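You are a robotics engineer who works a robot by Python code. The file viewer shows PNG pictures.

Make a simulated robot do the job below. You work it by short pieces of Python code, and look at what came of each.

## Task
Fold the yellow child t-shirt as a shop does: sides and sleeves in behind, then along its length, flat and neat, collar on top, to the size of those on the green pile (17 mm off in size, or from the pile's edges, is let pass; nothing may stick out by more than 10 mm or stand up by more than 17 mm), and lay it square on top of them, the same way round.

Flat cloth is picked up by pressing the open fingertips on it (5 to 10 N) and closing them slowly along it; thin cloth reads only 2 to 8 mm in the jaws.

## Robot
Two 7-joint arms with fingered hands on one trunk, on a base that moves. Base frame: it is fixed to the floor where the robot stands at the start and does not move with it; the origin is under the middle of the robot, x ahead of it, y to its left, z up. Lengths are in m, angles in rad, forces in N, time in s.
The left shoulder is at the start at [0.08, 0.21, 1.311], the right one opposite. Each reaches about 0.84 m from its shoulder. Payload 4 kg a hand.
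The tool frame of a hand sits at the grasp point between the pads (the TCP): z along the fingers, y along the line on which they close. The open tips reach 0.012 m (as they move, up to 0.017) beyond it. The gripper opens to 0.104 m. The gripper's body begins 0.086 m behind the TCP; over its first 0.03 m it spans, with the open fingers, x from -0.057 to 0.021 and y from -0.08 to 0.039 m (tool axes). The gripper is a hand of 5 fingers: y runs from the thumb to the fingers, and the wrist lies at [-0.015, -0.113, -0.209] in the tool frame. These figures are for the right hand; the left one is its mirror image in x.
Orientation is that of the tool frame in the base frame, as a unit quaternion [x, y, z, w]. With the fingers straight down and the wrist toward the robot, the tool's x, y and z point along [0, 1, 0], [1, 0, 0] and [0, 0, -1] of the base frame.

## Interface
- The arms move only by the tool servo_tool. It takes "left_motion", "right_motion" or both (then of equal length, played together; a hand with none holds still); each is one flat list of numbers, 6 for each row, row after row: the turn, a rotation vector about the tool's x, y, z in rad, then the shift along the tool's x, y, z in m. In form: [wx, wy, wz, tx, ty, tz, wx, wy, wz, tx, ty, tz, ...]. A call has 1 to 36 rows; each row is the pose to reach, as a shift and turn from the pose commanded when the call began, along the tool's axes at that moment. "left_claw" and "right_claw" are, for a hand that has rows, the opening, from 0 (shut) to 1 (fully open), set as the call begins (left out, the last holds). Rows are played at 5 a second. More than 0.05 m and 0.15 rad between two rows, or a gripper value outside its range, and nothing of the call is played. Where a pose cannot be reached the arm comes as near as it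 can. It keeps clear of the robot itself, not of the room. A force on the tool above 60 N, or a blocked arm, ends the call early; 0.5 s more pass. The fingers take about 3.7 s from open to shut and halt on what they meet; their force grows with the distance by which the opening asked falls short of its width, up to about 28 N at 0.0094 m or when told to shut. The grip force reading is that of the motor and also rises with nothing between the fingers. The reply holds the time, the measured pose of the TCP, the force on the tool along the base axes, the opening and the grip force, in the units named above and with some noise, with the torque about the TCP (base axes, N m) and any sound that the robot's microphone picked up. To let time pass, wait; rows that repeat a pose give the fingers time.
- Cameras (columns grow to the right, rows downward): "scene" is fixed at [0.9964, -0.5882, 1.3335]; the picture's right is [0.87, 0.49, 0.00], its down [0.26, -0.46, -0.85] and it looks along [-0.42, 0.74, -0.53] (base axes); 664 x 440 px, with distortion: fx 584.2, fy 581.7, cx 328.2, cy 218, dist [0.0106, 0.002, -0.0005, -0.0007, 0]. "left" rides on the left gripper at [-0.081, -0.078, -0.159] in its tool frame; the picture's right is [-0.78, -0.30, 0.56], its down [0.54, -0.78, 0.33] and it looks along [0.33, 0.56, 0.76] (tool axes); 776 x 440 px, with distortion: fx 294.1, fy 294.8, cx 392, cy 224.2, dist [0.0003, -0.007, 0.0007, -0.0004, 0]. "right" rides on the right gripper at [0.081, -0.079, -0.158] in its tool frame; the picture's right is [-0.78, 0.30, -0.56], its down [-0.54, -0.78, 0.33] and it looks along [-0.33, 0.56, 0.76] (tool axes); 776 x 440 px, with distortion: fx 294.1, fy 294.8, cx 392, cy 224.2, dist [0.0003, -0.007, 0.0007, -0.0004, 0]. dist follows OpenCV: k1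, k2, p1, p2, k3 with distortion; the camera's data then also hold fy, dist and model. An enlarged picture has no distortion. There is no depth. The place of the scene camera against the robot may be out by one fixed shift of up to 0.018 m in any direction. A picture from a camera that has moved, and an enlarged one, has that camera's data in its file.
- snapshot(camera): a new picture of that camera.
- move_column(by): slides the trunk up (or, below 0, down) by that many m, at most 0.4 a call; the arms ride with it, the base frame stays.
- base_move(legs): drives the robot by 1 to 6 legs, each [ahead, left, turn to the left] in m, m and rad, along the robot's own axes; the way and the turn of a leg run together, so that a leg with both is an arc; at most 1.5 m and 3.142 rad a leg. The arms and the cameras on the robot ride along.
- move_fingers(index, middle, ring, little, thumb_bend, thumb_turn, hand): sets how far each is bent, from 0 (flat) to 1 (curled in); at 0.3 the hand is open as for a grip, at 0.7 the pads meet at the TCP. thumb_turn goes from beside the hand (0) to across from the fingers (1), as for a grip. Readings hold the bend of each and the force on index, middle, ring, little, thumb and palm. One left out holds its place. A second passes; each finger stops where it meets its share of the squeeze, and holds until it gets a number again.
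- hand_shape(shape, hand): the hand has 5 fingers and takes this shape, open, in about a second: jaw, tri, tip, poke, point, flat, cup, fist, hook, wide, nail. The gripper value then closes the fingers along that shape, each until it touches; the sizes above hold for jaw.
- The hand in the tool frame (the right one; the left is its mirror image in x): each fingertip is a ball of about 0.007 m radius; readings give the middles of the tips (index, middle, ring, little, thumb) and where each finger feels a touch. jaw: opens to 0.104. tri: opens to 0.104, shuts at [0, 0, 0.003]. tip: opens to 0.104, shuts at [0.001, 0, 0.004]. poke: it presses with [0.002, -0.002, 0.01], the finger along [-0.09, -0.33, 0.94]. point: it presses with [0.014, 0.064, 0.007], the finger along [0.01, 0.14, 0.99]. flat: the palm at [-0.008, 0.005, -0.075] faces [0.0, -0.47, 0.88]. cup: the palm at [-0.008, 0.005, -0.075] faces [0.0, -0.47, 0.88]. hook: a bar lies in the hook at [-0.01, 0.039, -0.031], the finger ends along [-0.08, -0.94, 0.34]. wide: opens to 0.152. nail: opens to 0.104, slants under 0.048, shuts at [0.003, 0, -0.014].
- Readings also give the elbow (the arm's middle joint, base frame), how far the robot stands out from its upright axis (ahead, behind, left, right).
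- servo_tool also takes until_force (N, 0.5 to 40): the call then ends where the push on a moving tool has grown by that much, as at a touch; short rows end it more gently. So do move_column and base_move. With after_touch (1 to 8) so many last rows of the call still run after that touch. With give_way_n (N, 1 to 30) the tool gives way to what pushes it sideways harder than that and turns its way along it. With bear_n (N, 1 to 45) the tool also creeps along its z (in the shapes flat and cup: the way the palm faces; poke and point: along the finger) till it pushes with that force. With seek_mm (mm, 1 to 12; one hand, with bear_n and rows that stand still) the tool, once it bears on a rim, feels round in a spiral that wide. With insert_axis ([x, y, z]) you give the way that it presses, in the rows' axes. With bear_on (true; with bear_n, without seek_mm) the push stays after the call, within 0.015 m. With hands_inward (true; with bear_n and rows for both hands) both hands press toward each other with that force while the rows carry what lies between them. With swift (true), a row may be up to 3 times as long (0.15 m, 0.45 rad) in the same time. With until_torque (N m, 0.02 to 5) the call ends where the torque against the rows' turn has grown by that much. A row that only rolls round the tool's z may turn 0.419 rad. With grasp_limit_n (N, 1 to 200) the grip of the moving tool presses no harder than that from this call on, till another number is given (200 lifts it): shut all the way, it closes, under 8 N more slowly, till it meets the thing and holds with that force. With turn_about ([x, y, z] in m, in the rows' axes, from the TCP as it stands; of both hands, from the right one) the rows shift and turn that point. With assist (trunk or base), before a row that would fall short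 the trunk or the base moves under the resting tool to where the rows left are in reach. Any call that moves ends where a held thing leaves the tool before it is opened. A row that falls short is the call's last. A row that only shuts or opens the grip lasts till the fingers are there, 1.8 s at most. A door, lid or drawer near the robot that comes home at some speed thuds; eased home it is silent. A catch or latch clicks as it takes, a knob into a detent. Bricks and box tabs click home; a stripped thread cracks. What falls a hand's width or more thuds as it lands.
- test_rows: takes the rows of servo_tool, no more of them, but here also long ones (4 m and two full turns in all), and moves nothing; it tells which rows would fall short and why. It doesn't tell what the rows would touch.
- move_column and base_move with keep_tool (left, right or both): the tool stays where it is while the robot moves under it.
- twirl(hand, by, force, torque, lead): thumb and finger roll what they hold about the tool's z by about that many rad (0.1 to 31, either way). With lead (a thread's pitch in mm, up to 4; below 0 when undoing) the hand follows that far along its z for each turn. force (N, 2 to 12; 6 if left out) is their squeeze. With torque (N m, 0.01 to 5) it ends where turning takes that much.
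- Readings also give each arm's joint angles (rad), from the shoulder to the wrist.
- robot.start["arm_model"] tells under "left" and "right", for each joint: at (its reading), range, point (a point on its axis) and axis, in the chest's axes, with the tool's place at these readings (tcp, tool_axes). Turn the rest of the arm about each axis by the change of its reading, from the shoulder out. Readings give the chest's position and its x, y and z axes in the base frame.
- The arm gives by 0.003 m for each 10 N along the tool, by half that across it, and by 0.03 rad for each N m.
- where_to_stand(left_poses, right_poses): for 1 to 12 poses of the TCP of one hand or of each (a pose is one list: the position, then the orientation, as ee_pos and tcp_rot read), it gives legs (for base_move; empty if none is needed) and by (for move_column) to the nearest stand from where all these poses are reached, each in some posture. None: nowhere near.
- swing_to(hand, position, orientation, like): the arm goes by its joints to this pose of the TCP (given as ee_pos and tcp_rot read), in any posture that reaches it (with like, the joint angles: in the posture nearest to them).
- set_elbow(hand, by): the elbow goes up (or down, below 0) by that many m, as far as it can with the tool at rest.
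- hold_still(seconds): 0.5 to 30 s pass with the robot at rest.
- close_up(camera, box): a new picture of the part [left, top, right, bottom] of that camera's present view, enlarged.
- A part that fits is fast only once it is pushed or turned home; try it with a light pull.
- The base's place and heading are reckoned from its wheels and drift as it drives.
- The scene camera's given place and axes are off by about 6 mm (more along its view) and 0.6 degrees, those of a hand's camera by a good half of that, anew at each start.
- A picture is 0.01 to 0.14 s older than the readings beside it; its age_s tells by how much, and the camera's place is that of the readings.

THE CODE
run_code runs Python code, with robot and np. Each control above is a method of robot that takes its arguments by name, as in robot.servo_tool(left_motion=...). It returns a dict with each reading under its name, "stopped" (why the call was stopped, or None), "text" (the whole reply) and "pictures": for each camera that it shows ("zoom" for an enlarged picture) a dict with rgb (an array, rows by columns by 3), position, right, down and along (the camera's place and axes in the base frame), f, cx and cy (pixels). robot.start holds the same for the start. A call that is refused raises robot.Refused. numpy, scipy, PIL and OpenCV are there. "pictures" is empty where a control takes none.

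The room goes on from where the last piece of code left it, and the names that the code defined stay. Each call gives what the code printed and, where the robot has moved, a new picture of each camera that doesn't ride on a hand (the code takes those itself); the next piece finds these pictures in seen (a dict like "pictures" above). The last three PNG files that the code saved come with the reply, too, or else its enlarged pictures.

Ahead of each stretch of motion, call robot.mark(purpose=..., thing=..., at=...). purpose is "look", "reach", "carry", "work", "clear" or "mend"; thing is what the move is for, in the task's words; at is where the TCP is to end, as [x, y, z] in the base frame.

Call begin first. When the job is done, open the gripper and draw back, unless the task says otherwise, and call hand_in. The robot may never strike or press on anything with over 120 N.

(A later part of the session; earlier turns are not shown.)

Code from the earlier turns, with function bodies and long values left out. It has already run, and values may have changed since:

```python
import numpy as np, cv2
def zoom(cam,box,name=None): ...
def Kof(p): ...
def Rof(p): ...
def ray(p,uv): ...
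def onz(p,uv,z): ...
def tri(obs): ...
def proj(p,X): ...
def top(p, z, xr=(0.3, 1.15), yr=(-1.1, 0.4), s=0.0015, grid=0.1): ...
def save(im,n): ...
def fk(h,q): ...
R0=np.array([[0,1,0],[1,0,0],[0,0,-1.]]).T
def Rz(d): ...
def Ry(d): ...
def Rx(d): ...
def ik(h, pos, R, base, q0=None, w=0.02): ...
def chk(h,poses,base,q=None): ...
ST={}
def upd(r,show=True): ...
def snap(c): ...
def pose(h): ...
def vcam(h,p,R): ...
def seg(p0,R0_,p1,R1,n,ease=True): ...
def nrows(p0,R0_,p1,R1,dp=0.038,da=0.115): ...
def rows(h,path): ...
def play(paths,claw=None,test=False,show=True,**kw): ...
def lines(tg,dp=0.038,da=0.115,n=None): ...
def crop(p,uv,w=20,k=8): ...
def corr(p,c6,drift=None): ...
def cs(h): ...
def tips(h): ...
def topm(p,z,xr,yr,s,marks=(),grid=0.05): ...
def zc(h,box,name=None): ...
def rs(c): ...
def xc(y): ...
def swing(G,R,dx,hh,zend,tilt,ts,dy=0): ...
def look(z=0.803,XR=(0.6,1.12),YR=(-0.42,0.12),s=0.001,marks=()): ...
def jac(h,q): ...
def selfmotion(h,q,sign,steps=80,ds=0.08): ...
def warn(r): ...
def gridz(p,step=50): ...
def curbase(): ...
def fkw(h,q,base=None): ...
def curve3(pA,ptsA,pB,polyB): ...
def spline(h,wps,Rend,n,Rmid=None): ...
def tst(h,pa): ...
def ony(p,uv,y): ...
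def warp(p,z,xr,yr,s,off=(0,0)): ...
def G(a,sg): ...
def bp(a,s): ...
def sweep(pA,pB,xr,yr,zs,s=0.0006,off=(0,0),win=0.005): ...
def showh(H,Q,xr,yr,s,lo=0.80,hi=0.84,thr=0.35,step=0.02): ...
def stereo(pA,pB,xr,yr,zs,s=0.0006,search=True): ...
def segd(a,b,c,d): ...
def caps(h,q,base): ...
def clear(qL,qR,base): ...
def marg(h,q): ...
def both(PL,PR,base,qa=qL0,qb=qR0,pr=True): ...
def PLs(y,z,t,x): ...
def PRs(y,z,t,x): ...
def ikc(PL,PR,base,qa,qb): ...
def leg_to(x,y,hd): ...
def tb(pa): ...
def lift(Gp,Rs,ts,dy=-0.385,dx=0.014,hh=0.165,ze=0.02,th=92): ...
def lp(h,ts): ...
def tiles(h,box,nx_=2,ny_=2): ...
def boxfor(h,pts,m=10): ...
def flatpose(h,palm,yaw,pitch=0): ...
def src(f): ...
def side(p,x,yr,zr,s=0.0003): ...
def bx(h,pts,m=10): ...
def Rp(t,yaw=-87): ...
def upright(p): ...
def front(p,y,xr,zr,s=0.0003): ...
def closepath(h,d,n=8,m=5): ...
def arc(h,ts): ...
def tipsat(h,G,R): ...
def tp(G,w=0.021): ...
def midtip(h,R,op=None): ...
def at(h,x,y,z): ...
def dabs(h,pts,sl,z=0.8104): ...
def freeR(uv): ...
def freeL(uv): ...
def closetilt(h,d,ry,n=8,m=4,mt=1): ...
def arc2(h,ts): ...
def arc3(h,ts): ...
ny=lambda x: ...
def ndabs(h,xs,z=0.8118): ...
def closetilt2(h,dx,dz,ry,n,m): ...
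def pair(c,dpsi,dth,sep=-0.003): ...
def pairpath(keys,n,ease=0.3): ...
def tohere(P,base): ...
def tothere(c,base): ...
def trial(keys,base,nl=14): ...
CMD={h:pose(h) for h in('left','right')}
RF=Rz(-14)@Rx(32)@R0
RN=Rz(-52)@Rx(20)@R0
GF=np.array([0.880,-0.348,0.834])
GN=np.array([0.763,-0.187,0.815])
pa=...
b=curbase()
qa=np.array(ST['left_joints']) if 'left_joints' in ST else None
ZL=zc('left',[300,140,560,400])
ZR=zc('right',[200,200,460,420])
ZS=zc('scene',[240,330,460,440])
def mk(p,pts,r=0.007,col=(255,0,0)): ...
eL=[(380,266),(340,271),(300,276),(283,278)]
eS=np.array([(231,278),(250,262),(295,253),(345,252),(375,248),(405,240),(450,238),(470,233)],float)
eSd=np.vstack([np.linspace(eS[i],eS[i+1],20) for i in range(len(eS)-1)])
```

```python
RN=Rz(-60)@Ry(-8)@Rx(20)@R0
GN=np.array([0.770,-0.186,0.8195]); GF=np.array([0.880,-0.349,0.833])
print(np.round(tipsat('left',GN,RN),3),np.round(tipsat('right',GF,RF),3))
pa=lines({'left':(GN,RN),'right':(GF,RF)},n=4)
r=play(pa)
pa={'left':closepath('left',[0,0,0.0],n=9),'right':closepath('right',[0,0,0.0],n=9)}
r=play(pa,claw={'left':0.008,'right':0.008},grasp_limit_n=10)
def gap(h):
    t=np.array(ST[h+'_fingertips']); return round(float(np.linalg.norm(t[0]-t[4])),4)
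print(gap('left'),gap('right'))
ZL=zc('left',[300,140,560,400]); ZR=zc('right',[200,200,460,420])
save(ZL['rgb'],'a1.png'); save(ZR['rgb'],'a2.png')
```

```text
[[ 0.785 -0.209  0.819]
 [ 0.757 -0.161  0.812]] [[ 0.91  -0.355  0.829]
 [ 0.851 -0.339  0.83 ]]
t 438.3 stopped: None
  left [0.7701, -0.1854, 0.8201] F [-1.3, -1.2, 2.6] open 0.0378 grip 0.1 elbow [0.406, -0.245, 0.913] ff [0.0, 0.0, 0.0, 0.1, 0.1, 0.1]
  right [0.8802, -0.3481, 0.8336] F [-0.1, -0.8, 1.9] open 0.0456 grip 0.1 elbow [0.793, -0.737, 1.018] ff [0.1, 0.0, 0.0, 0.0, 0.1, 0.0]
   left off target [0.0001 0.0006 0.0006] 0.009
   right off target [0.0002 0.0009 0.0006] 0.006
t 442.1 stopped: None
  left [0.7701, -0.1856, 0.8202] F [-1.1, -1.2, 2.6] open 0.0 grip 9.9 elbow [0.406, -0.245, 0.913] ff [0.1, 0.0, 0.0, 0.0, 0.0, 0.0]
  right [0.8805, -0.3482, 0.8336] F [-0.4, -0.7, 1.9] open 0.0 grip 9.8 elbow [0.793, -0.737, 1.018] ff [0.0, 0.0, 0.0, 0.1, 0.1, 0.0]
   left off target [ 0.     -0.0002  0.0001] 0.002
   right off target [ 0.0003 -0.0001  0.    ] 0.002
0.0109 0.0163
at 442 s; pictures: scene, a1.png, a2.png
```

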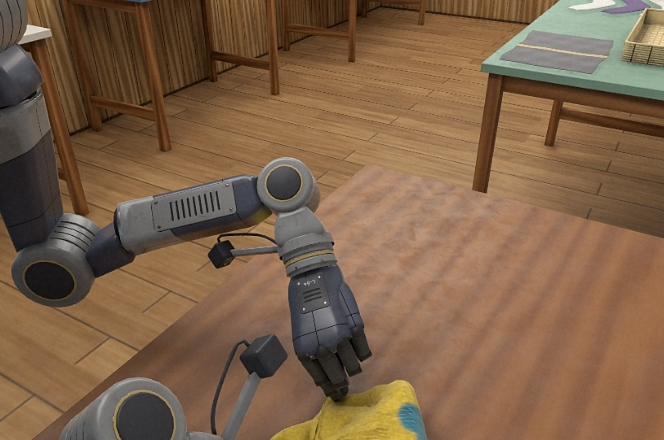

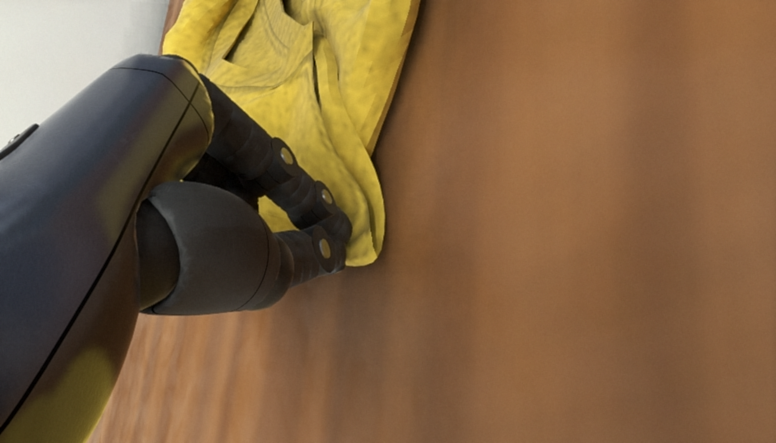

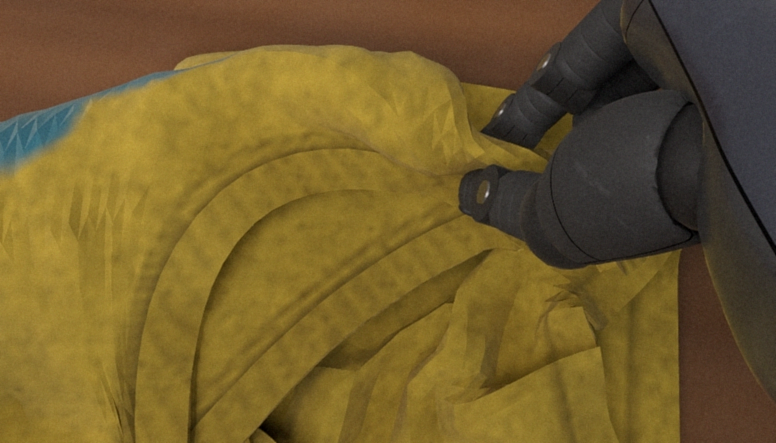

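```python
ZL2=zc('left',[370,200,470,320]); ZS=zc('scene',[280,360,420,440])
save(ZL2['rgb'],'a1.png'); save(ZS['rgb'],'a2.png')
SR=cs('right'); save(SR['rgb'],'a3.png')
print(np.round(tips('left'),4))
```

```text
[[ 0.7686 -0.191   0.8152]
 [ 0.754  -0.1827  0.8767]
 [ 0.7647 -0.1739  0.8898]
 [ 0.7709 -0.1667  0.8977]
 [ 0.7717 -0.1806  0.8164]]
at 442 s; pictures: a1.png, a2.png, a3.png
```

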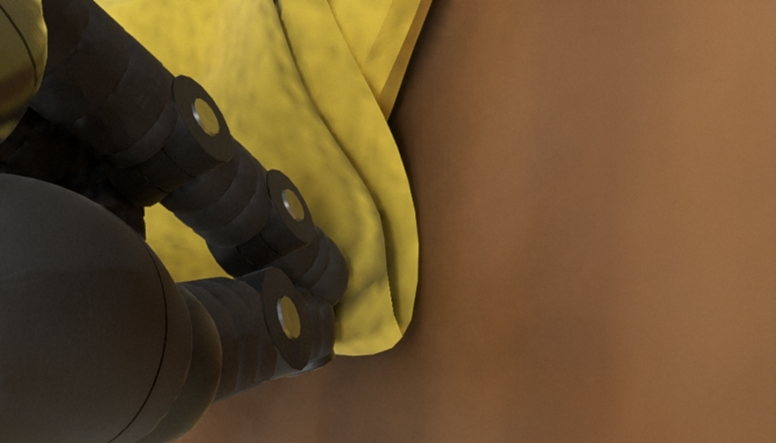

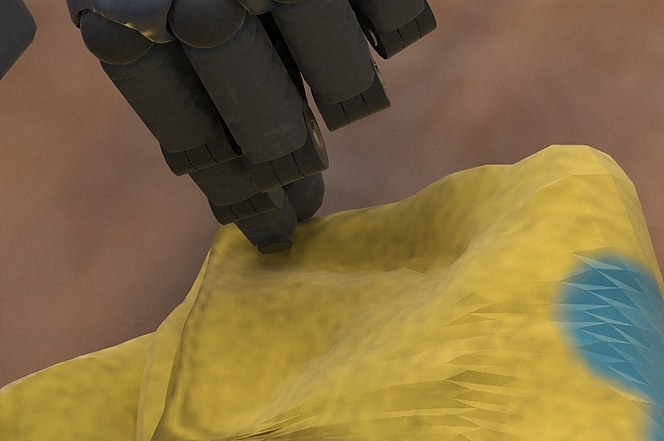

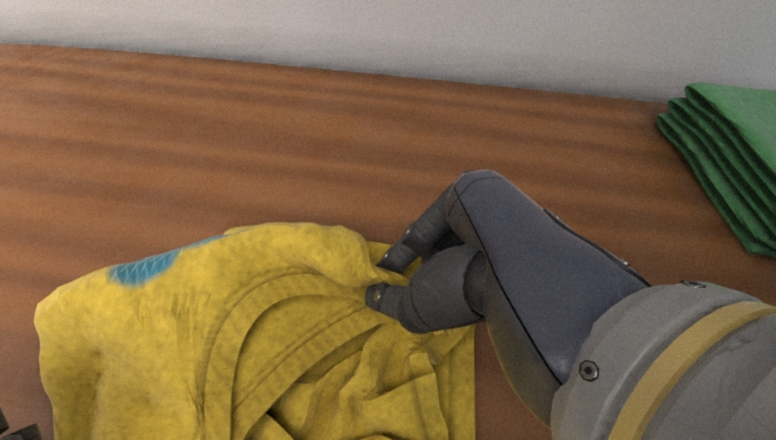

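```python
print(tri([(ZL2,(398,345)),(ZS,(222,225))]))
print([np.round(onz(ZL2,u,0.805),3) for u in [(430,5),(390,120),(335,355),(200,278)]])
xr=(0.72,0.84); yr=(-0.28,-0.14)
save(np.hstack([top(ZL2,0.808,xr,yr,0.0003,0.02),top(ZS,0.81,xr,yr,0.0003,0.02)]),'a1.png')
```

```text
(array([ 0.7558, -0.1811,  0.7973]), [0.0036, 0.0036])
[array([ 0.748, -0.238,  0.805]), array([ 0.757, -0.218,  0.805]), array([ 0.767, -0.175,  0.805]), array([ 0.82 , -0.19 ,  0.805])]
at 442 s; pictures: a1.png
```

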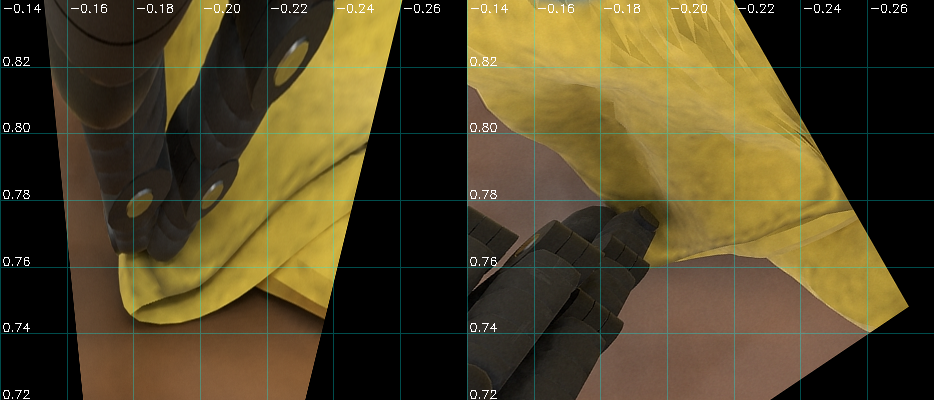

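```python
def Rh(psi,ry,tilt): return Rz(psi)@Ry(ry)@Rx(tilt)@R0
def byidx(pt,R,half):  # TCP so that the index centre is at pt; half = half the tip-centre distance
    return np.array(pt)-R@np.array([0,half,0.004])
I0=np.array([0.7635,-0.197,0.8098])
Ra=Rh(-50,-1,15); Rb=Rh(-50,-7,15)
Ga=byidx(I0,Ra,0.0255)
p,R=CMD['left']
up=seg(p,R,Ga+np.array([0.004,-0.004,0.02]),Ra,3)
pa={'left':[(p+np.array([0,0,0.012]),R)]+up[1:]+[(Ga+np.array([0,0,0.014]),Ra),(Ga+np.array([0,0,0.006]),Ra),(Ga,Ra)]}
robot.mark(purpose='mend',thing='yellow t-shirt near shoulder',at=[float(v) for v in Ga])
r=play(pa,claw={'left':0.36})
print(np.round(tips('left')[[0,4]],4))
ZL2=zc('left',[350,190,490,350]); save(ZL2['rgb'],'a1.png')
```

```text
Traceback (most recent call last):
  File "code214", line 11, in <module>
    r=play(pa,claw={'left':0.36})
  File "code10", line 22, in play
    r=upd(robot.servo_tool(**a,**kw),show)
          ~~~~~~~~~~~~~~~~^^^^^^^^^^
Refused: row 2 steps farther than a row can; nothing moved
at 442 s; pictures: scene
```

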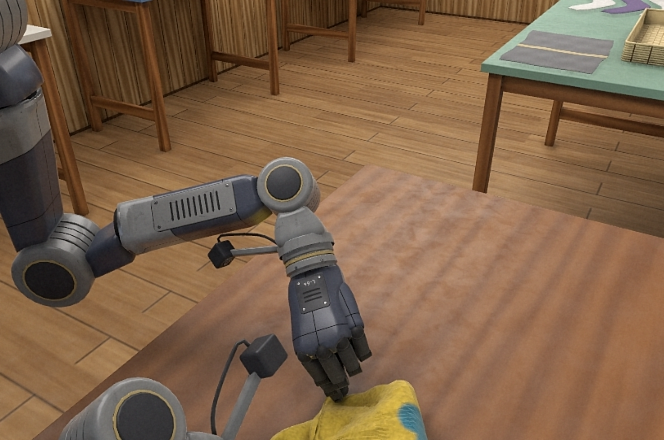

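```python
pa={'left':spline('left',[p+np.array([-0.004,0.001,0.014]),Ga+np.array([0.002,-0.002,0.022])],Ra,4)+[(Ga+np.array([0,0,0.014]),Ra),(Ga+np.array([0,0,0.006]),Ra),(Ga,Ra)]}
r=play(pa,claw={'left':0.36})
print(np.round(tips('left')[[0,4]],4))
ZL2=zc('left',[350,190,490,350]); save(ZL2['rgb'],'a1.png')
```

```text
t 443.8 stopped: None
  left [0.747, -0.1788, 0.8141] F [-0.9, 0.4, 6.2] open 0.0394 grip 0.1 elbow [0.393, -0.253, 0.912] ff [0.0, 0.0, 0.0, 0.0, 0.0, 0.0]
  right [0.8804, -0.3482, 0.8337] F [-0.3, -0.6, 1.9] open 0.0 grip 9.9 elbow [0.793, -0.737, 1.018] ff [0.0, 0.0, 0.0, 0.0, 0.1, 0.0]
   left off target [ 0.0007 -0.0007  0.0009] 0.005
[[ 0.7634 -0.1978  0.8108]
 [ 0.7298 -0.1577  0.8109]]
at 444 s; pictures: scene, a1.png
```

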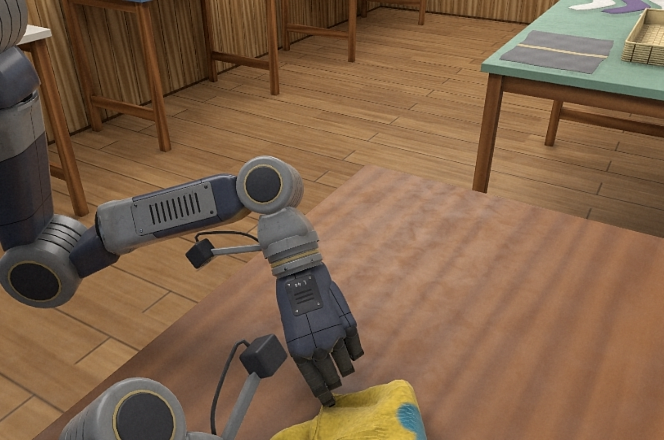

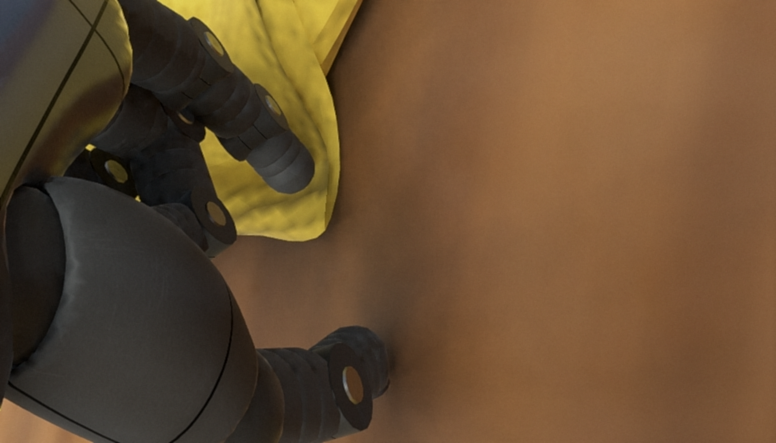

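```python
I1=np.array([0.761,-0.194,0.8098])
Gb=byidx(I1,Rb,0.008)
p,R=CMD['left']
s5=seg(p,R,Gb,Rb,5); s5=[(np.r_[q[:2],min(q[2],p[2]-0.0012)],Q) for q,Q in s5]
pa={'left':s5+[s5[-1]]*3}
r=play(pa,claw={'left':0.008},grasp_limit_n=10)
print(gap('left'),np.round(tips('left')[[0,4]],4))
ZL2=zc('left',[350,190,490,350]); save(ZL2['rgb'],'a1.png')
```

```text
t 446.3 stopped: None
  left [0.754, -0.1878, 0.8143] F [-3.7, 0.4, 8.1] open 0.0 grip 8.2 elbow [0.39, -0.255, 0.912] ff [0.1, 0.0, 0.0, 0.0, 7.9, 0.0]
  right [0.8802, -0.3483, 0.8337] F [-0.4, -0.6, 1.9] open 0.0 grip 9.9 elbow [0.793, -0.737, 1.018] ff [0.0, 0.0, 0.0, 0.0, 0.1, 0.1]
   left off target [-0.0008  0.0004  0.0016] 0.005
0.0115 [[ 0.7553 -0.1914  0.8104]
 [ 0.753  -0.1801  0.8108]]
at 447 s; pictures: scene, a1.png
```

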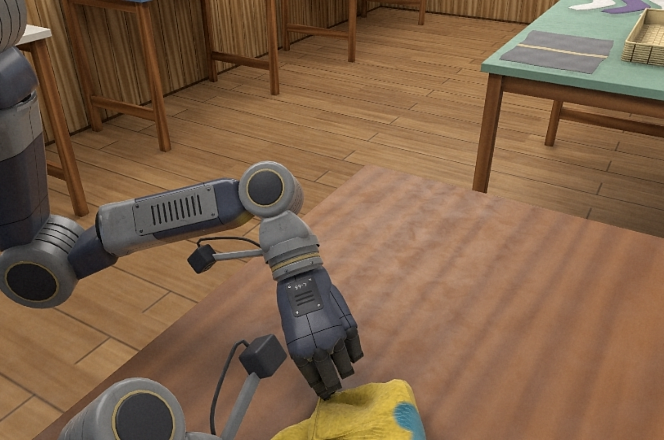

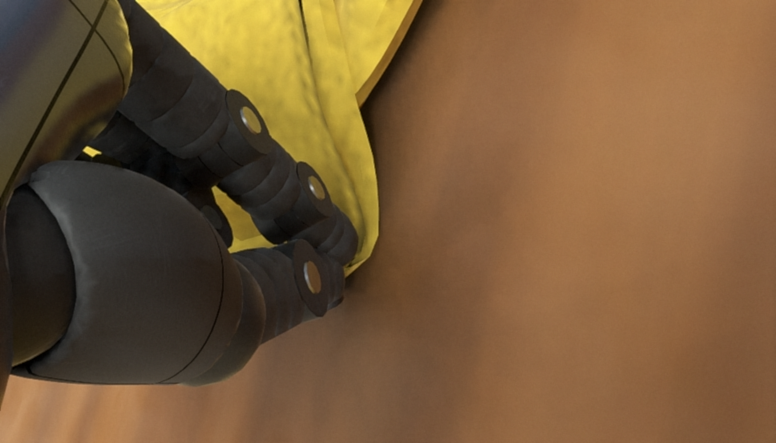

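```python
pl,Rl=CMD['left']; pr,Rr=CMD['right']
pa=lines({'left':(pl+np.array([-0.05,0.0,0.0005]),Rl),'right':(pr+np.array([-0.05,0.03,0.025]),Rr)},n=5)
pa['right'][0]=(pr+np.array([-0.012,0.012,0.012]),Rr); pa['right'][1]=(pr+np.array([-0.024,0.02,0.02]),Rr)
pa['left'][0]=(pl+np.array([-0.004,0,0]),Rl)
r=play(pa)
print(gap('left'),gap('right'))
ZL=zc('left',[300,100,560,360]); save(ZL['rgb'],'a1.png')
SR=cs('right'); save(SR['rgb'],'a2.png')
ZS=zc('scene',[220,340,440,440]); save(ZS['rgb'],'a3.png')
```

```text
t 448.6 stopped: None
  left [0.7054, -0.1881, 0.8139] F [1.4, -0.8, 5.5] open 0.0 grip 9.9 elbow [0.355, -0.278, 0.912] ff [0.0, 0.0, 0.1, 0.0, 0.0, 0.0]
  right [0.8303, -0.3181, 0.8585] F [1.1, -0.3, 0.3] open 0.0 grip 10.2 elbow [0.791, -0.692, 0.995] ff [0.0, 0.0, 0.0, 0.0, 0.0, 0.0]
   left off target [ 0.0014 -0.0003 -0.0009] 0.005
   right off target [-0.0002  0.0001 -0.0001] 0.0
0.01 0.0163
at 449 s; pictures: scene, a1.png, a2.png, a3.png
```

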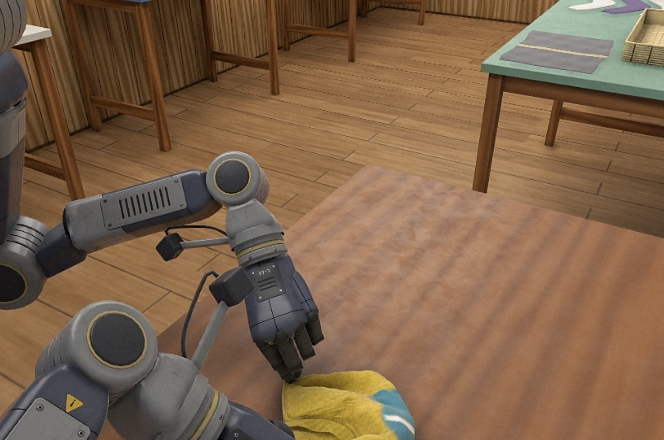

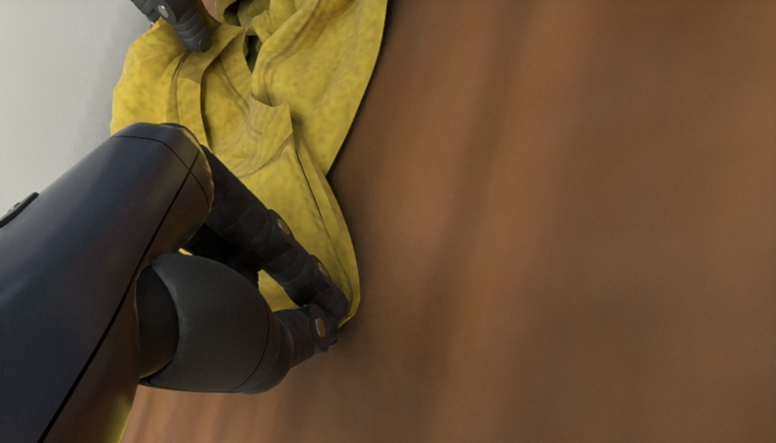

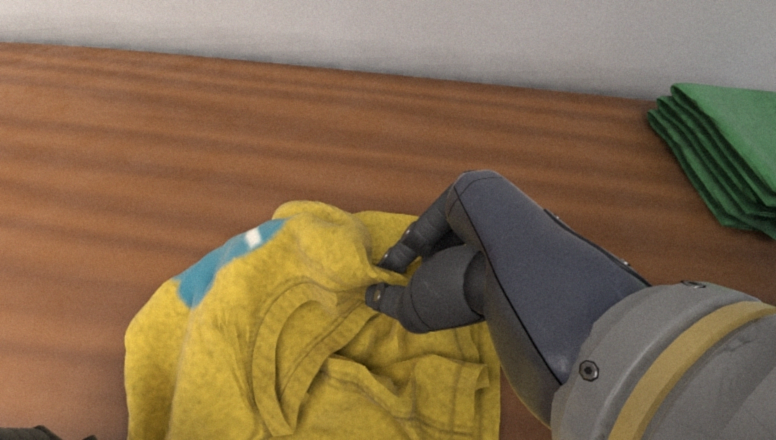

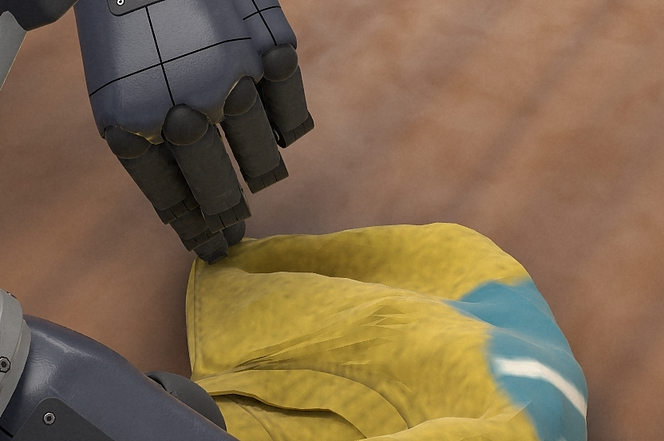

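```python
xr=(0.68,0.82); yr=(-0.30,-0.14)
pts=[(0.738,-0.222,0.81),(0.709,-0.183,0.81)]
save(np.hstack([topm(ZL,0.81,xr,yr,0.0003,pts,0.02),topm(ZS,0.81,xr,yr,0.0003,pts,0.02)]),'a1.png')
print(tri([(ZL,(288,105)),(ZS,(190,378))]))
```

```text
(array([ 0.7435, -0.2658,  0.8283]), [0.0051, 0.0051])
at 449 s; pictures: a1.png
```

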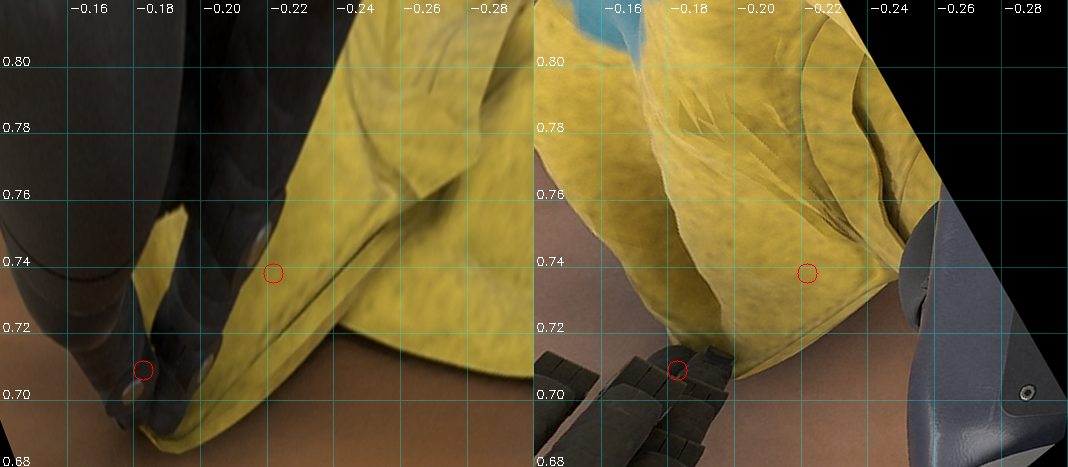

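```python
I0=np.array([0.720,-0.2145,0.8100])
Ra=Rh(-68,-1,15); Rb=Rh(-68,-7,15)
Ga=byidx(I0,Ra,0.0255)
p,R=CMD['left']
pa={'left':spline('left',[p+np.array([0.0,0.001,0.016]),Ga+np.array([0.0,0.0,0.026])],Ra,4)+[(Ga+np.array([0,0,0.016]),Ra),(Ga+np.array([0,0,0.006]),Ra),(Ga,Ra)]}
print(tb(pa))
r=play(pa,claw={'left':0.35})
print(np.round(tips('left')[[0,4]],4))
ZL2=zc('left',[350,190,490,350]); save(ZL2['rgb'],'a1.png')
```

```text
every row is in reach
left fingertips at the last pose, as now bent (base frame): [[0.708, -0.192, 0.808], [0.7, -0.191, 0.871], [0.713, -0.184, 0.882], [0.722, -0.178, 0.889], [0.712, -0.184, 0.811]]
t 450.5 stopped: None
  left [0.7081, -0.1915, 0.8137] F [-1.2, -0.9, 9.3] open 0.0359 grip 0.0 elbow [0.392, -0.254, 0.911] ff [0.0, 0.1, 0.0, 0.0, 1.5, 0.0]
  right [0.8301, -0.3184, 0.8586] F [0.9, -0.3, 0.5] open 0.0 grip 10.1 elbow [0.791, -0.693, 0.995] ff [0.0, 0.0, 0.0, 0.0, 0.0, 0.0]
   left off target [-0.0014 -0.0003  0.0003] 0.003
[[ 0.7182 -0.2143  0.8093]
 [ 0.6995 -0.1673  0.8099]]
at 450 s; pictures: scene, a1.png
```

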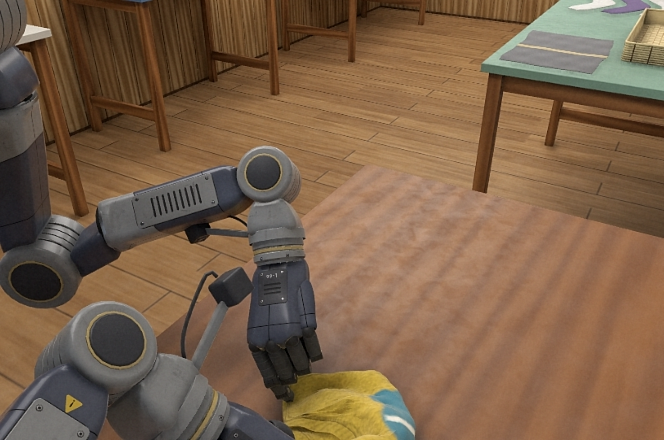

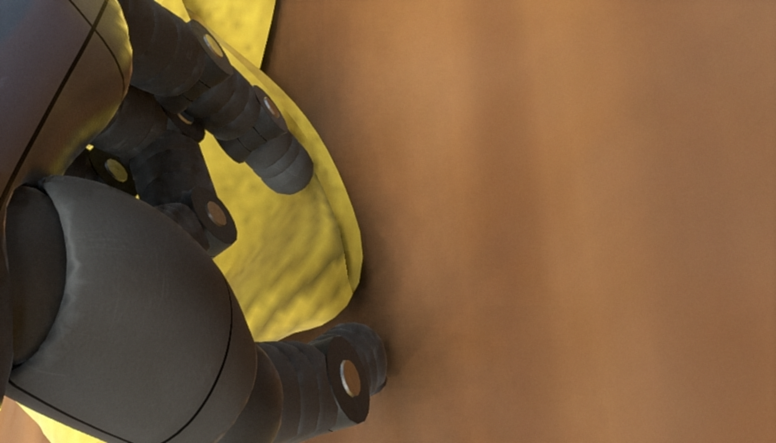

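```python
I1=np.array([0.718,-0.2135,0.8098])
Gb=byidx(I1,Rb,0.0075)
p,R=CMD['left']
s5=seg(p,R,Gb,Rb,4); s5=[(np.r_[q[:2],p[2]-0.0006],Q) for q,Q in s5]
pa={'left':s5+[s5[-1]]*4}
r=play(pa,claw={'left':0.008},grasp_limit_n=10)
print(gap('left'),np.round(tips('left')[[0,4]],4))
ZL2=zc('left',[350,190,490,350]); save(ZL2['rgb'],'a1.png')
```

```text
t 452.6 stopped: None
  left [0.7143, -0.2049, 0.8148] F [-4.1, 1.9, 10.9] open 0.0 grip 9.9 elbow [0.39, -0.255, 0.911] ff [0.0, 0.0, 0.0, 0.1, 7.7, 0.0]
  right [0.83, -0.3186, 0.8583] F [0.9, 0.1, 0.6] open 0.0 grip 10.2 elbow [0.791, -0.693, 0.995] ff [0.1, 0.1, 0.0, 0.1, 0.0, 0.0]
   left off target [0.0002 0.0016 0.0017] 0.01
0.0157 [[ 0.7136 -0.2082  0.811 ]
 [ 0.7133 -0.1925  0.8103]]
at 453 s; pictures: scene, a1.png
```

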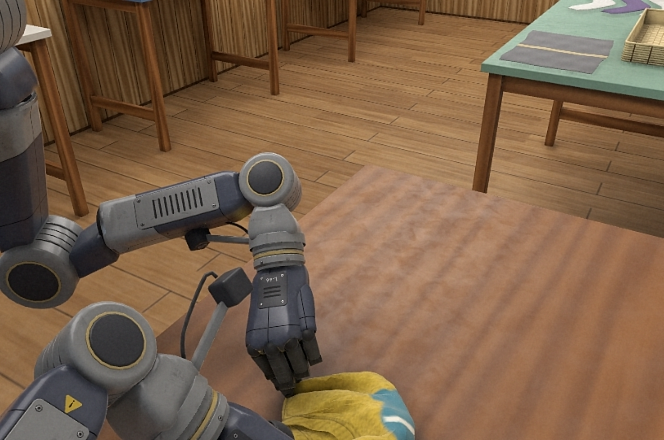

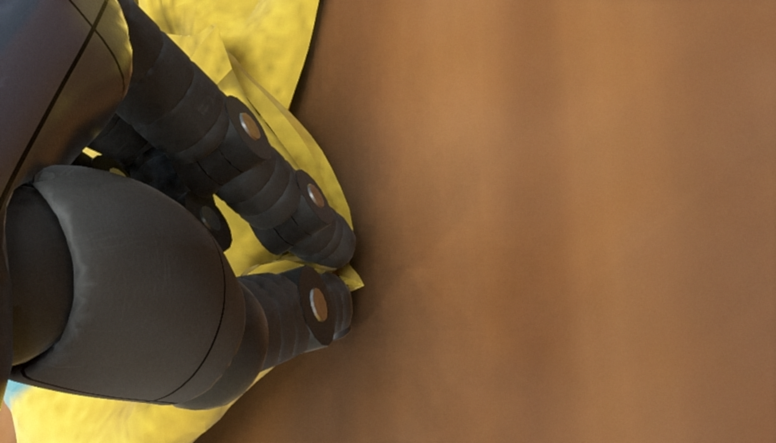

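```python
def sh(y,z,tilt,dz=0.012,xl=0.713,xr_=0.885):
    return {'left':(np.array([xl,y,z-dz]),Rh(-5,-8,tilt)),'right':(np.array([xr_,y,z]),Rh(5,8,tilt))}
qa=np.array(ST['left_joint angles']); qb=np.array(ST['right_joint angles'])
print(ST['trunk travel left (down, up)'])
for base in [curbase(),(0.41,-0.30,30,1.21),(0.41,-0.19,30,1.21),(0.41,-0.19,30,1.36),(0.41,-0.19,15,1.36),(0.36,-0.19,15,1.30)]:
    print(base); a,b=qa,qb
    for k in [(-0.25,0.93,15),(-0.26,1.10,-10),(-0.31,1.26,-25),(-0.33,1.22,-25),(-0.15,1.02,-40),(0.04,0.84,-48)]:
        P=sh(*k); a,b,e,m,c=ikc(P['left'],P['right'],base,a,b); print('   ',k,round(e,3),round(m,2),c)
```

```text
[-0.587, 0.253]
(0.4169, -0.4817, np.float64(30.939720937064457), 1.2113)
    (-0.25, 0.93, 15) 0.0 0.3 0.087
    (-0.26, 1.1, -10) 0.0 0.19 0.084
    (-0.31, 1.26, -25) 0.028 0.01 0.077
    (-0.33, 1.22, -25) 0.014 0.01 0.079
    (-0.15, 1.02, -40) 0.008 0.01 0.062
    (0.04, 0.84, -48) 0.106 0.01 0.081
(0.41, -0.3, 30, 1.21)
    (-0.25, 0.93, 15) 0.0 0.45 0.083
    (-0.26, 1.1, -10) 0.0 0.06 0.066
    (-0.31, 1.26, -25) 0.047 0.01 0.092
    (-0.33, 1.22, -25) 0.025 0.01 0.083
    (-0.15, 1.02, -40) 0.001 0.01 0.07
    (0.04, 0.84, -48) 0.034 0.01 0.031
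(0.41, -0.19, 30, 1.21)
    (-0.25, 0.93, 15) 0.0 0.26 0.006
    (-0.26, 1.1, -10) 0.0 0.07 -0.029
    (-0.31, 1.26, -25) 0.042 0.01 0.027
    (-0.33, 1.22, -25) 0.024 0.01 0.013
    (-0.15, 1.02, -40) 0.0 0.14 0.069
    (0.04, 0.84, -48) 0.0 0.23 0.061
(0.41, -0.19, 30, 1.36)
    (-0.25, 0.93, 15) 0.0 0.26 0.087
    (-0.26, 1.1, -10) 0.0 0.36 0.033
    (-0.31, 1.26, -25) 0.0 0.1 -0.016
    (-0.33, 1.22, -25) 0.0 0.19 -0.051
    (-0.15, 1.02, -40) 0.0 0.29 0.068
    (0.04, 0.84, -48) 0.022 0.01 0.047
(0.41, -0.19, 15, 1.36)
    (-0.25, 0.93, 15) 0.0 0.57 0.087
    (-0.26, 1.1, -10) 0.0 0.5 0.064
    (-0.31, 1.26, -25) 0.0 0.11 0.023
    (-0.33, 1.22, -25) 0.0 0.22 0.001
    (-0.15, 1.02, -40) 0.0 0.29 0.068
    (0.04, 0.84, -48) 0.042 0.01 0.036
(0.36, -0.19, 15, 1.3)
    (-0.25, 0.93, 15) 0.0 0.47 -0.008
    (-0.26, 1.1, -10) 0.0 0.29 0.056
    (-0.31, 1.26, -25) 0.0 0.01 0.06
    (-0.33, 1.22, -25) 0.0 0.03 0.04
    (-0.15, 1.02, -40) 0.0 0.28 0.068
    (0.04, 0.84, -48) 0.037 0.01 0.028
at 453 s; pictures: none, as the robot has not moved
```

```python
res=[]
keysA=[(-0.35,1.26,0),(-0.345,1.21,-5),(-0.25,1.10,-18),(-0.14,0.99,-30),(-0.05,0.90,-38),(0.02,0.835,-42)]
for bx,by,bh,bz in [(bx,by,bh,bz) for bx in (0.41,0.46) for by in (-0.36,-0.29,-0.22) for bh in (20,35,50) for bz in (1.2,1.28,1.36)]:
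    a,b=qa,qb; o=[]
    for k in keysA:
        P=sh(*k); a,b,e,m,c=ikc(P['left'],P['right'],(bx,by,bh,bz),a,b); o.append((e,m,c))
    o=np.array(o); res.append((round(o[:,0].max(),3),round(o[:,1].min(),2),round(o[:,2].min(),3),bx,by,bh,bz,''.join('.' if e<0.002 and c>0.015 and m>0.04 else 'x' for e,m,c in o)))
res.sort(key=lambda r:(r[-1].count('x'),r[0]))
for r_ in res[:14]: print(r_)
print(ST['stands out'])
```

```text
(np.float64(0.008), np.float64(0.01), np.float64(0.043), 0.41, -0.29, 35, 1.2, '.....x')
(np.float64(0.04), np.float64(0.01), np.float64(0.037), 0.46, -0.36, 35, 1.28, '.....x')
(np.float64(0.041), np.float64(0.01), np.float64(0.022), 0.41, -0.29, 20, 1.28, '.....x')
(np.float64(0.0), np.float64(0.01), np.float64(-0.031), 0.46, -0.22, 35, 1.2, 'xx....')
(np.float64(0.001), np.float64(0.01), np.float64(-0.031), 0.41, -0.29, 50, 1.28, 'xx....')
(np.float64(0.002), np.float64(0.01), np.float64(0.019), 0.46, -0.22, 20, 1.2, 'x..x..')
(np.float64(0.003), np.float64(0.01), np.float64(0.051), 0.41, -0.22, 20, 1.2, 'x....x')
(np.float64(0.012), np.float64(0.01), np.float64(-0.006), 0.41, -0.29, 50, 1.2, 'xx....')
(np.float64(0.019), np.float64(0.01), np.float64(-0.007), 0.41, -0.29, 35, 1.28, '.x...x')
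(np.float64(0.019), np.float64(0.01), np.float64(0.016), 0.46, -0.36, 50, 1.28, 'x....x')
(np.float64(0.021), np.float64(0.01), np.float64(-0.054), 0.46, -0.29, 50, 1.28, 'xx....')
(np.float64(0.023), np.float64(0.01), np.float64(-0.001), 0.41, -0.36, 50, 1.28, '.x...x')
(np.float64(0.023), np.float64(0.01), np.float64(0.047), 0.46, -0.29, 20, 1.2, 'x....x')
(np.float64(0.029), np.float64(0.01), np.float64(0.04), 0.41, -0.29, 20, 1.2, 'x....x')
[0.46, 0.27, 0.28, 0.44]
at 453 s; pictures: none, as the robot has not moved
```

```python
P=sh(-0.26,0.99,12)
pl,Rl=CMD['left']; pr,Rr=CMD['right']
pa={'left':spline('left',[pl+np.array([0.001,-0.004,0.03]),[0.714,-0.235,0.90],P['left'][0]],P['left'][1],11),
    'right':spline('right',[pr+np.array([0.004,0.002,0.018]),[0.865,-0.29,0.925],P['right'][0]],P['right'][1],11)}
print([round(float(np.linalg.norm(a[0]-b[0])),3) for a,b in zip(pa['left'],pa['right'])]); print(tb(pa))
robot.mark(purpose='mend',thing='yellow t-shirt',at=[float(v) for v in P['right'][0]])
r=play(pa)
print(gap('left'),gap('right'))
save(cs('left')['rgb'],'a1.png'); save(cs('right')['rgb'],'a2.png')
```

```text
[0.167, 0.166, 0.164, 0.162, 0.162, 0.163, 0.165, 0.167, 0.169, 0.171, 0.172]
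every row is in reach
left fingertips at the last pose, as now bent (base frame): [[0.716, -0.262, 0.971], [0.701, -0.262, 1.028], [0.698, -0.247, 1.039], [0.698, -0.237, 1.046], [0.704, -0.254, 0.97]]
right fingertips at the last pose, as now bent (base frame): [[0.89, -0.257, 0.985], [0.892, -0.28, 1.044], [0.893, -0.298, 1.049], [0.893, -0.311, 1.051], [0.874, -0.26, 0.987]]
t 455.8 stopped: None
  left [0.7133, -0.2599, 0.9751] F [-1.8, 0.2, 0.6] open 0.0 grip 4.4 elbow [0.406, -0.249, 0.912] ff [0.0, 0.0, 0.0, 0.0, 0.1, 0.1]
  right [0.8847, -0.2596, 0.9901] F [-0.1, 0.0, -0.7] open 0.0 grip 9.9 elbow [0.873, -0.599, 1.1] ff [0.0, 0.0, 0.1, 0.0, 0.1, 0.1]
   left off target [ 0.0003  0.0001 -0.0029] 0.012
   right off target [-0.0003  0.0004  0.0001] 0.006
0.0149 0.0163
at 457 s; pictures: scene, a1.png, a2.png
```

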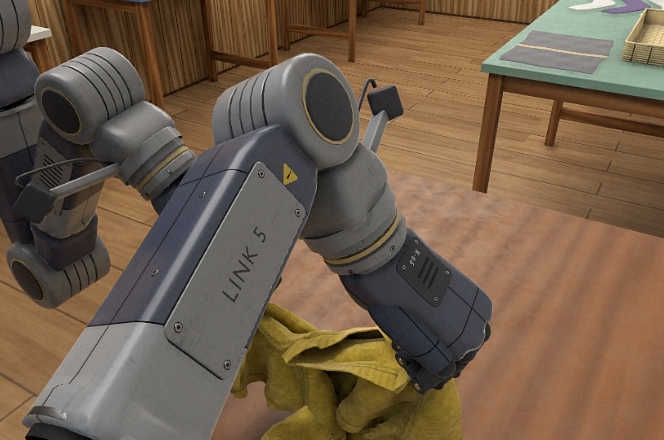

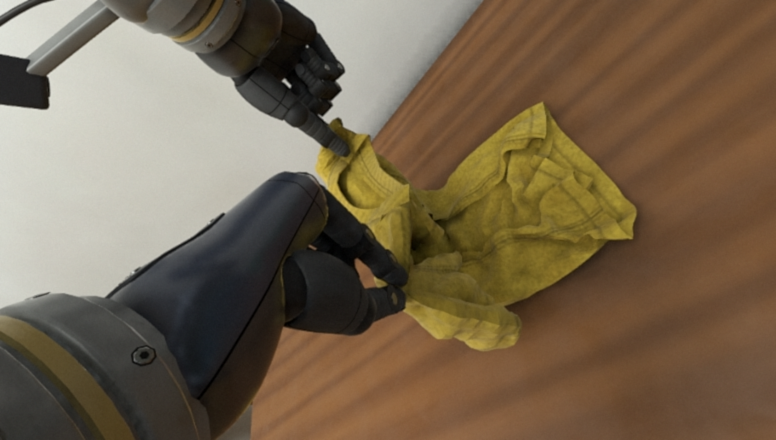

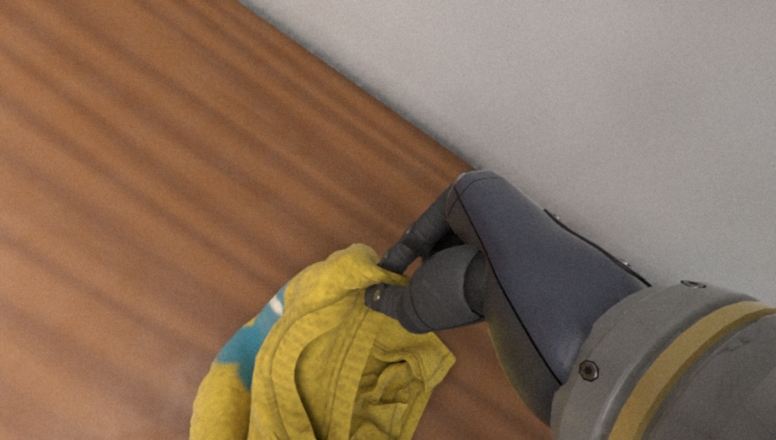

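```python
ZL=zc('left',[300,90,660,370]); save(ZL['rgb'],'a1.png')
save(zc('left',[360,240,460,340])['rgb'],'a2.png')
save(top(ZL,0.81,(0.66,0.96),(-0.46,-0.16),0.0005,0.05),'a3.png')
```

```text
at 457 s; pictures: a1.png, a2.png, a3.png
```

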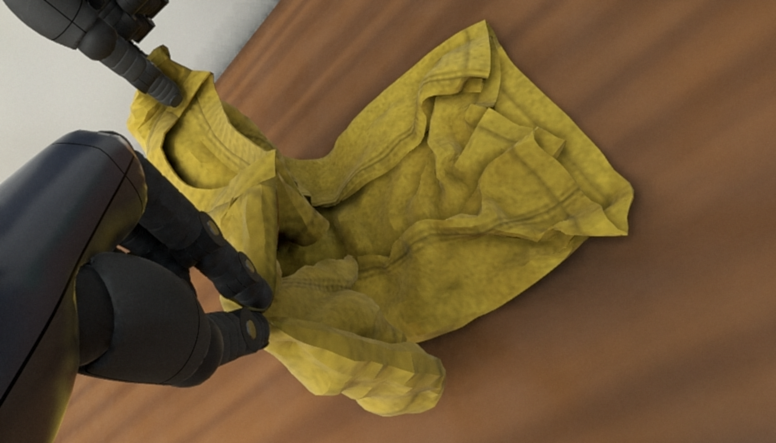

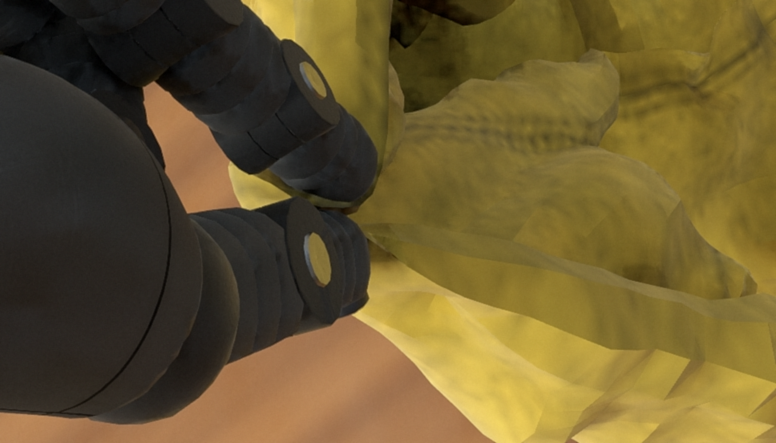

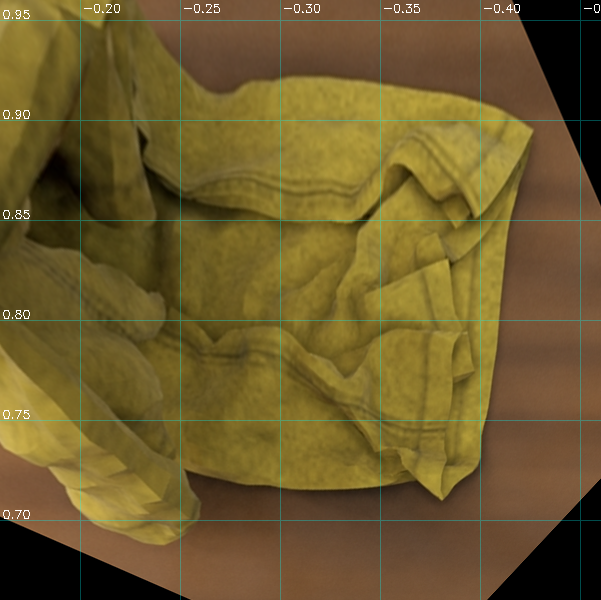

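```python
def shpath(keys,n,ease=0.3,**kw):
    from scipy.interpolate import PchipInterpolator
    K=np.array(keys,float); d=np.r_[0,np.cumsum(np.linalg.norm(np.diff(K[:,:2],axis=0),axis=1))]; d/=d[-1]; f=PchipInterpolator(d,K); out={'left':[],'right':[]}
    for i in range(1,n+1):
        t=i/n; t=(1-ease)*t+ease*t*t*(3-2*t); P=sh(*f(t),**kw)
        for h in out: out[h].append(P[h])
    return out
P=sh(-0.17,1.0,-8,xl=0.708,xr_=0.880)
pa=lines(P,n=5); print(tb(pa))
r=play(pa)
leg=leg_to(0.41,-0.19,30); print(leg)
r=upd(robot.base_move(legs=[leg],keep_tool='both')); warn(r)
CMD={h:pose(h) for h in('left','right')}
print(curbase(),gap('left'),gap('right'))
pa=shpath([(-0.17,1.0,-8),(-0.08,0.97,-22),(0.0,0.90,-35),(0.04,0.836,-45)],12,xl=0.706,xr_=0.878,dz=0.006)
print(tb(pa))
save(cs('left')['rgb'],'a1.png'); save(cs('right')['rgb'],'a2.png')
```

```text
every row is in reach
left fingertips at the last pose, as now bent (base frame): [[0.711, -0.174, 0.985], [0.699, -0.154, 1.041], [0.698, -0.136, 1.046], [0.697, -0.124, 1.05], [0.699, -0.165, 0.982]]
right fingertips at the last pose, as now bent (base frame): [[0.885, -0.169, 0.994], [0.886, -0.171, 1.058], [0.888, -0.185, 1.068], [0.887, -0.197, 1.075], [0.87, -0.172, 0.997]]
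t 458.7 stopped: None
  left [0.7076, -0.1696, 0.9877] F [-1.6, -1.7, 0.2] open 0.0 grip 4.4 elbow [0.447, -0.218, 0.922] ff [0.0, 0.1, 0.0, 0.0, 0.0, 0.0]
  right [0.8812, -0.17, 0.9985] F [0.5, 0.7, -0.1] open 0.0 grip 9.8 elbow [0.841, -0.457, 1.166] ff [0.0, 0.0, 0.1, 0.0, 0.0, 0.0]
   left off target [-0.0004  0.0004 -0.0003] 0.008
   right off target [ 0.0012  0.     -0.0015] 0.003
[0.14138281323464216, 0.25155020704823144, -0.01640122440170122]
t 465.8 stopped: None
  left [0.7074, -0.1704, 0.9879] F [-1.9, -1.6, 0.8] open 0.0 grip 4.6 elbow [0.473, 0.02, 0.926] ff [0.1, 0.0, 0.1, 0.1, 0.0, 0.0]
  right [0.8815, -0.1712, 0.9988] F [-0.6, 1.9, -0.5] open 0.0 grip 10.2 elbow [0.853, -0.44, 1.119] ff [0.1, 0.0, 0.0, 0.0, 0.1, 0.0]
[]
(0.4127, -0.1924, np.float64(29.507326449237397), 1.2111) 0.0141 0.0163
every row is in reach
left fingertips at the last pose, as now bent (base frame): [[0.707, 0.036, 0.829], [0.702, 0.086, 0.863], [0.702, 0.103, 0.856], [0.703, 0.115, 0.852], [0.697, 0.042, 0.822]]
right fingertips at the last pose, as now bent (base frame): [[0.882, 0.04, 0.832], [0.878, 0.076, 0.884], [0.88, 0.07, 0.901], [0.88, 0.065, 0.913], [0.866, 0.037, 0.835]]
at 466 s; pictures: scene, a1.png, a2.png
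```

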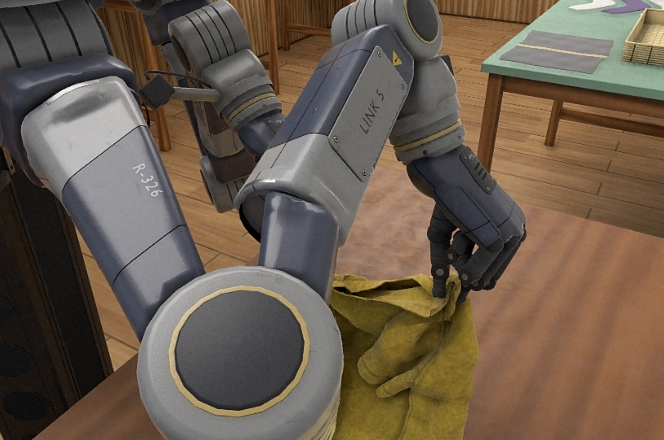

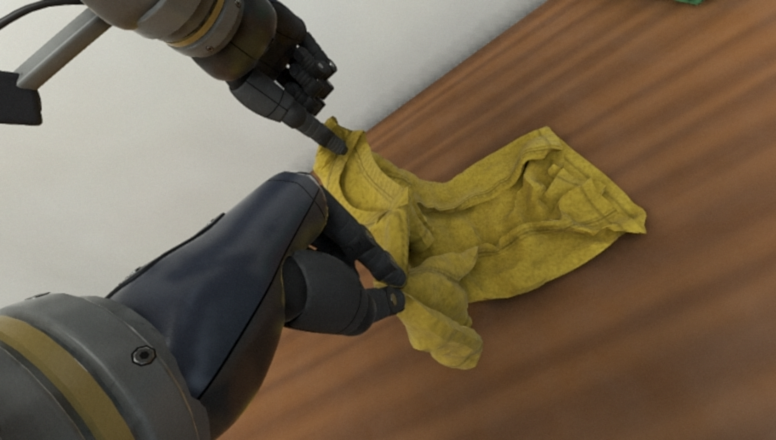

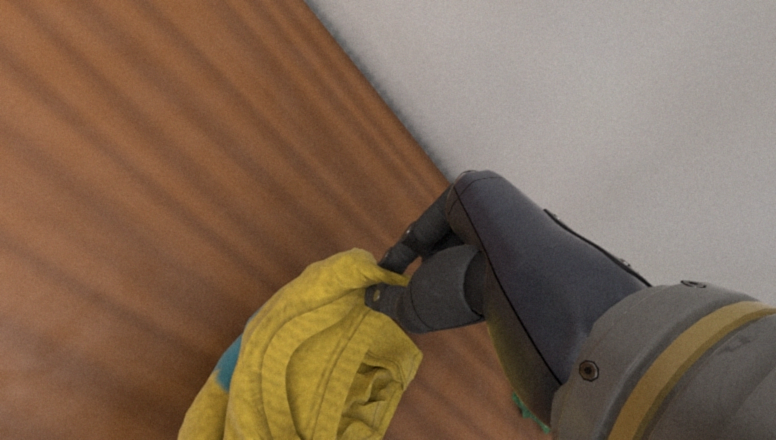

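```python
r=play(pa)
print(gap('left'),gap('right'))
save(cs('left')['rgb'],'a1.png'); save(cs('right')['rgb'],'a2.png')
```

```text
t 469.2 stopped: None
  left [0.7055, 0.0411, 0.8301] F [-2.0, -4.4, -1.0] open 0.0 grip 4.5 elbow [0.359, 0.014, 0.912] ff [0.1, 0.0, 0.0, 0.0, 0.0, 0.0]
  right [0.8777, 0.0418, 0.8365] F [-0.1, 0.7, 0.7] open 0.0 grip 10.1 elbow [0.763, -0.105, 1.133] ff [0.0, 0.0, 0.1, 0.0, 0.0, 0.1]
   left off target [-0.0005  0.0011  0.0001] 0.006
   right off target [-0.0003  0.0018  0.0005] 0.005
0.0154 0.0163
at 469 s; pictures: scene, a1.png, a2.png
```

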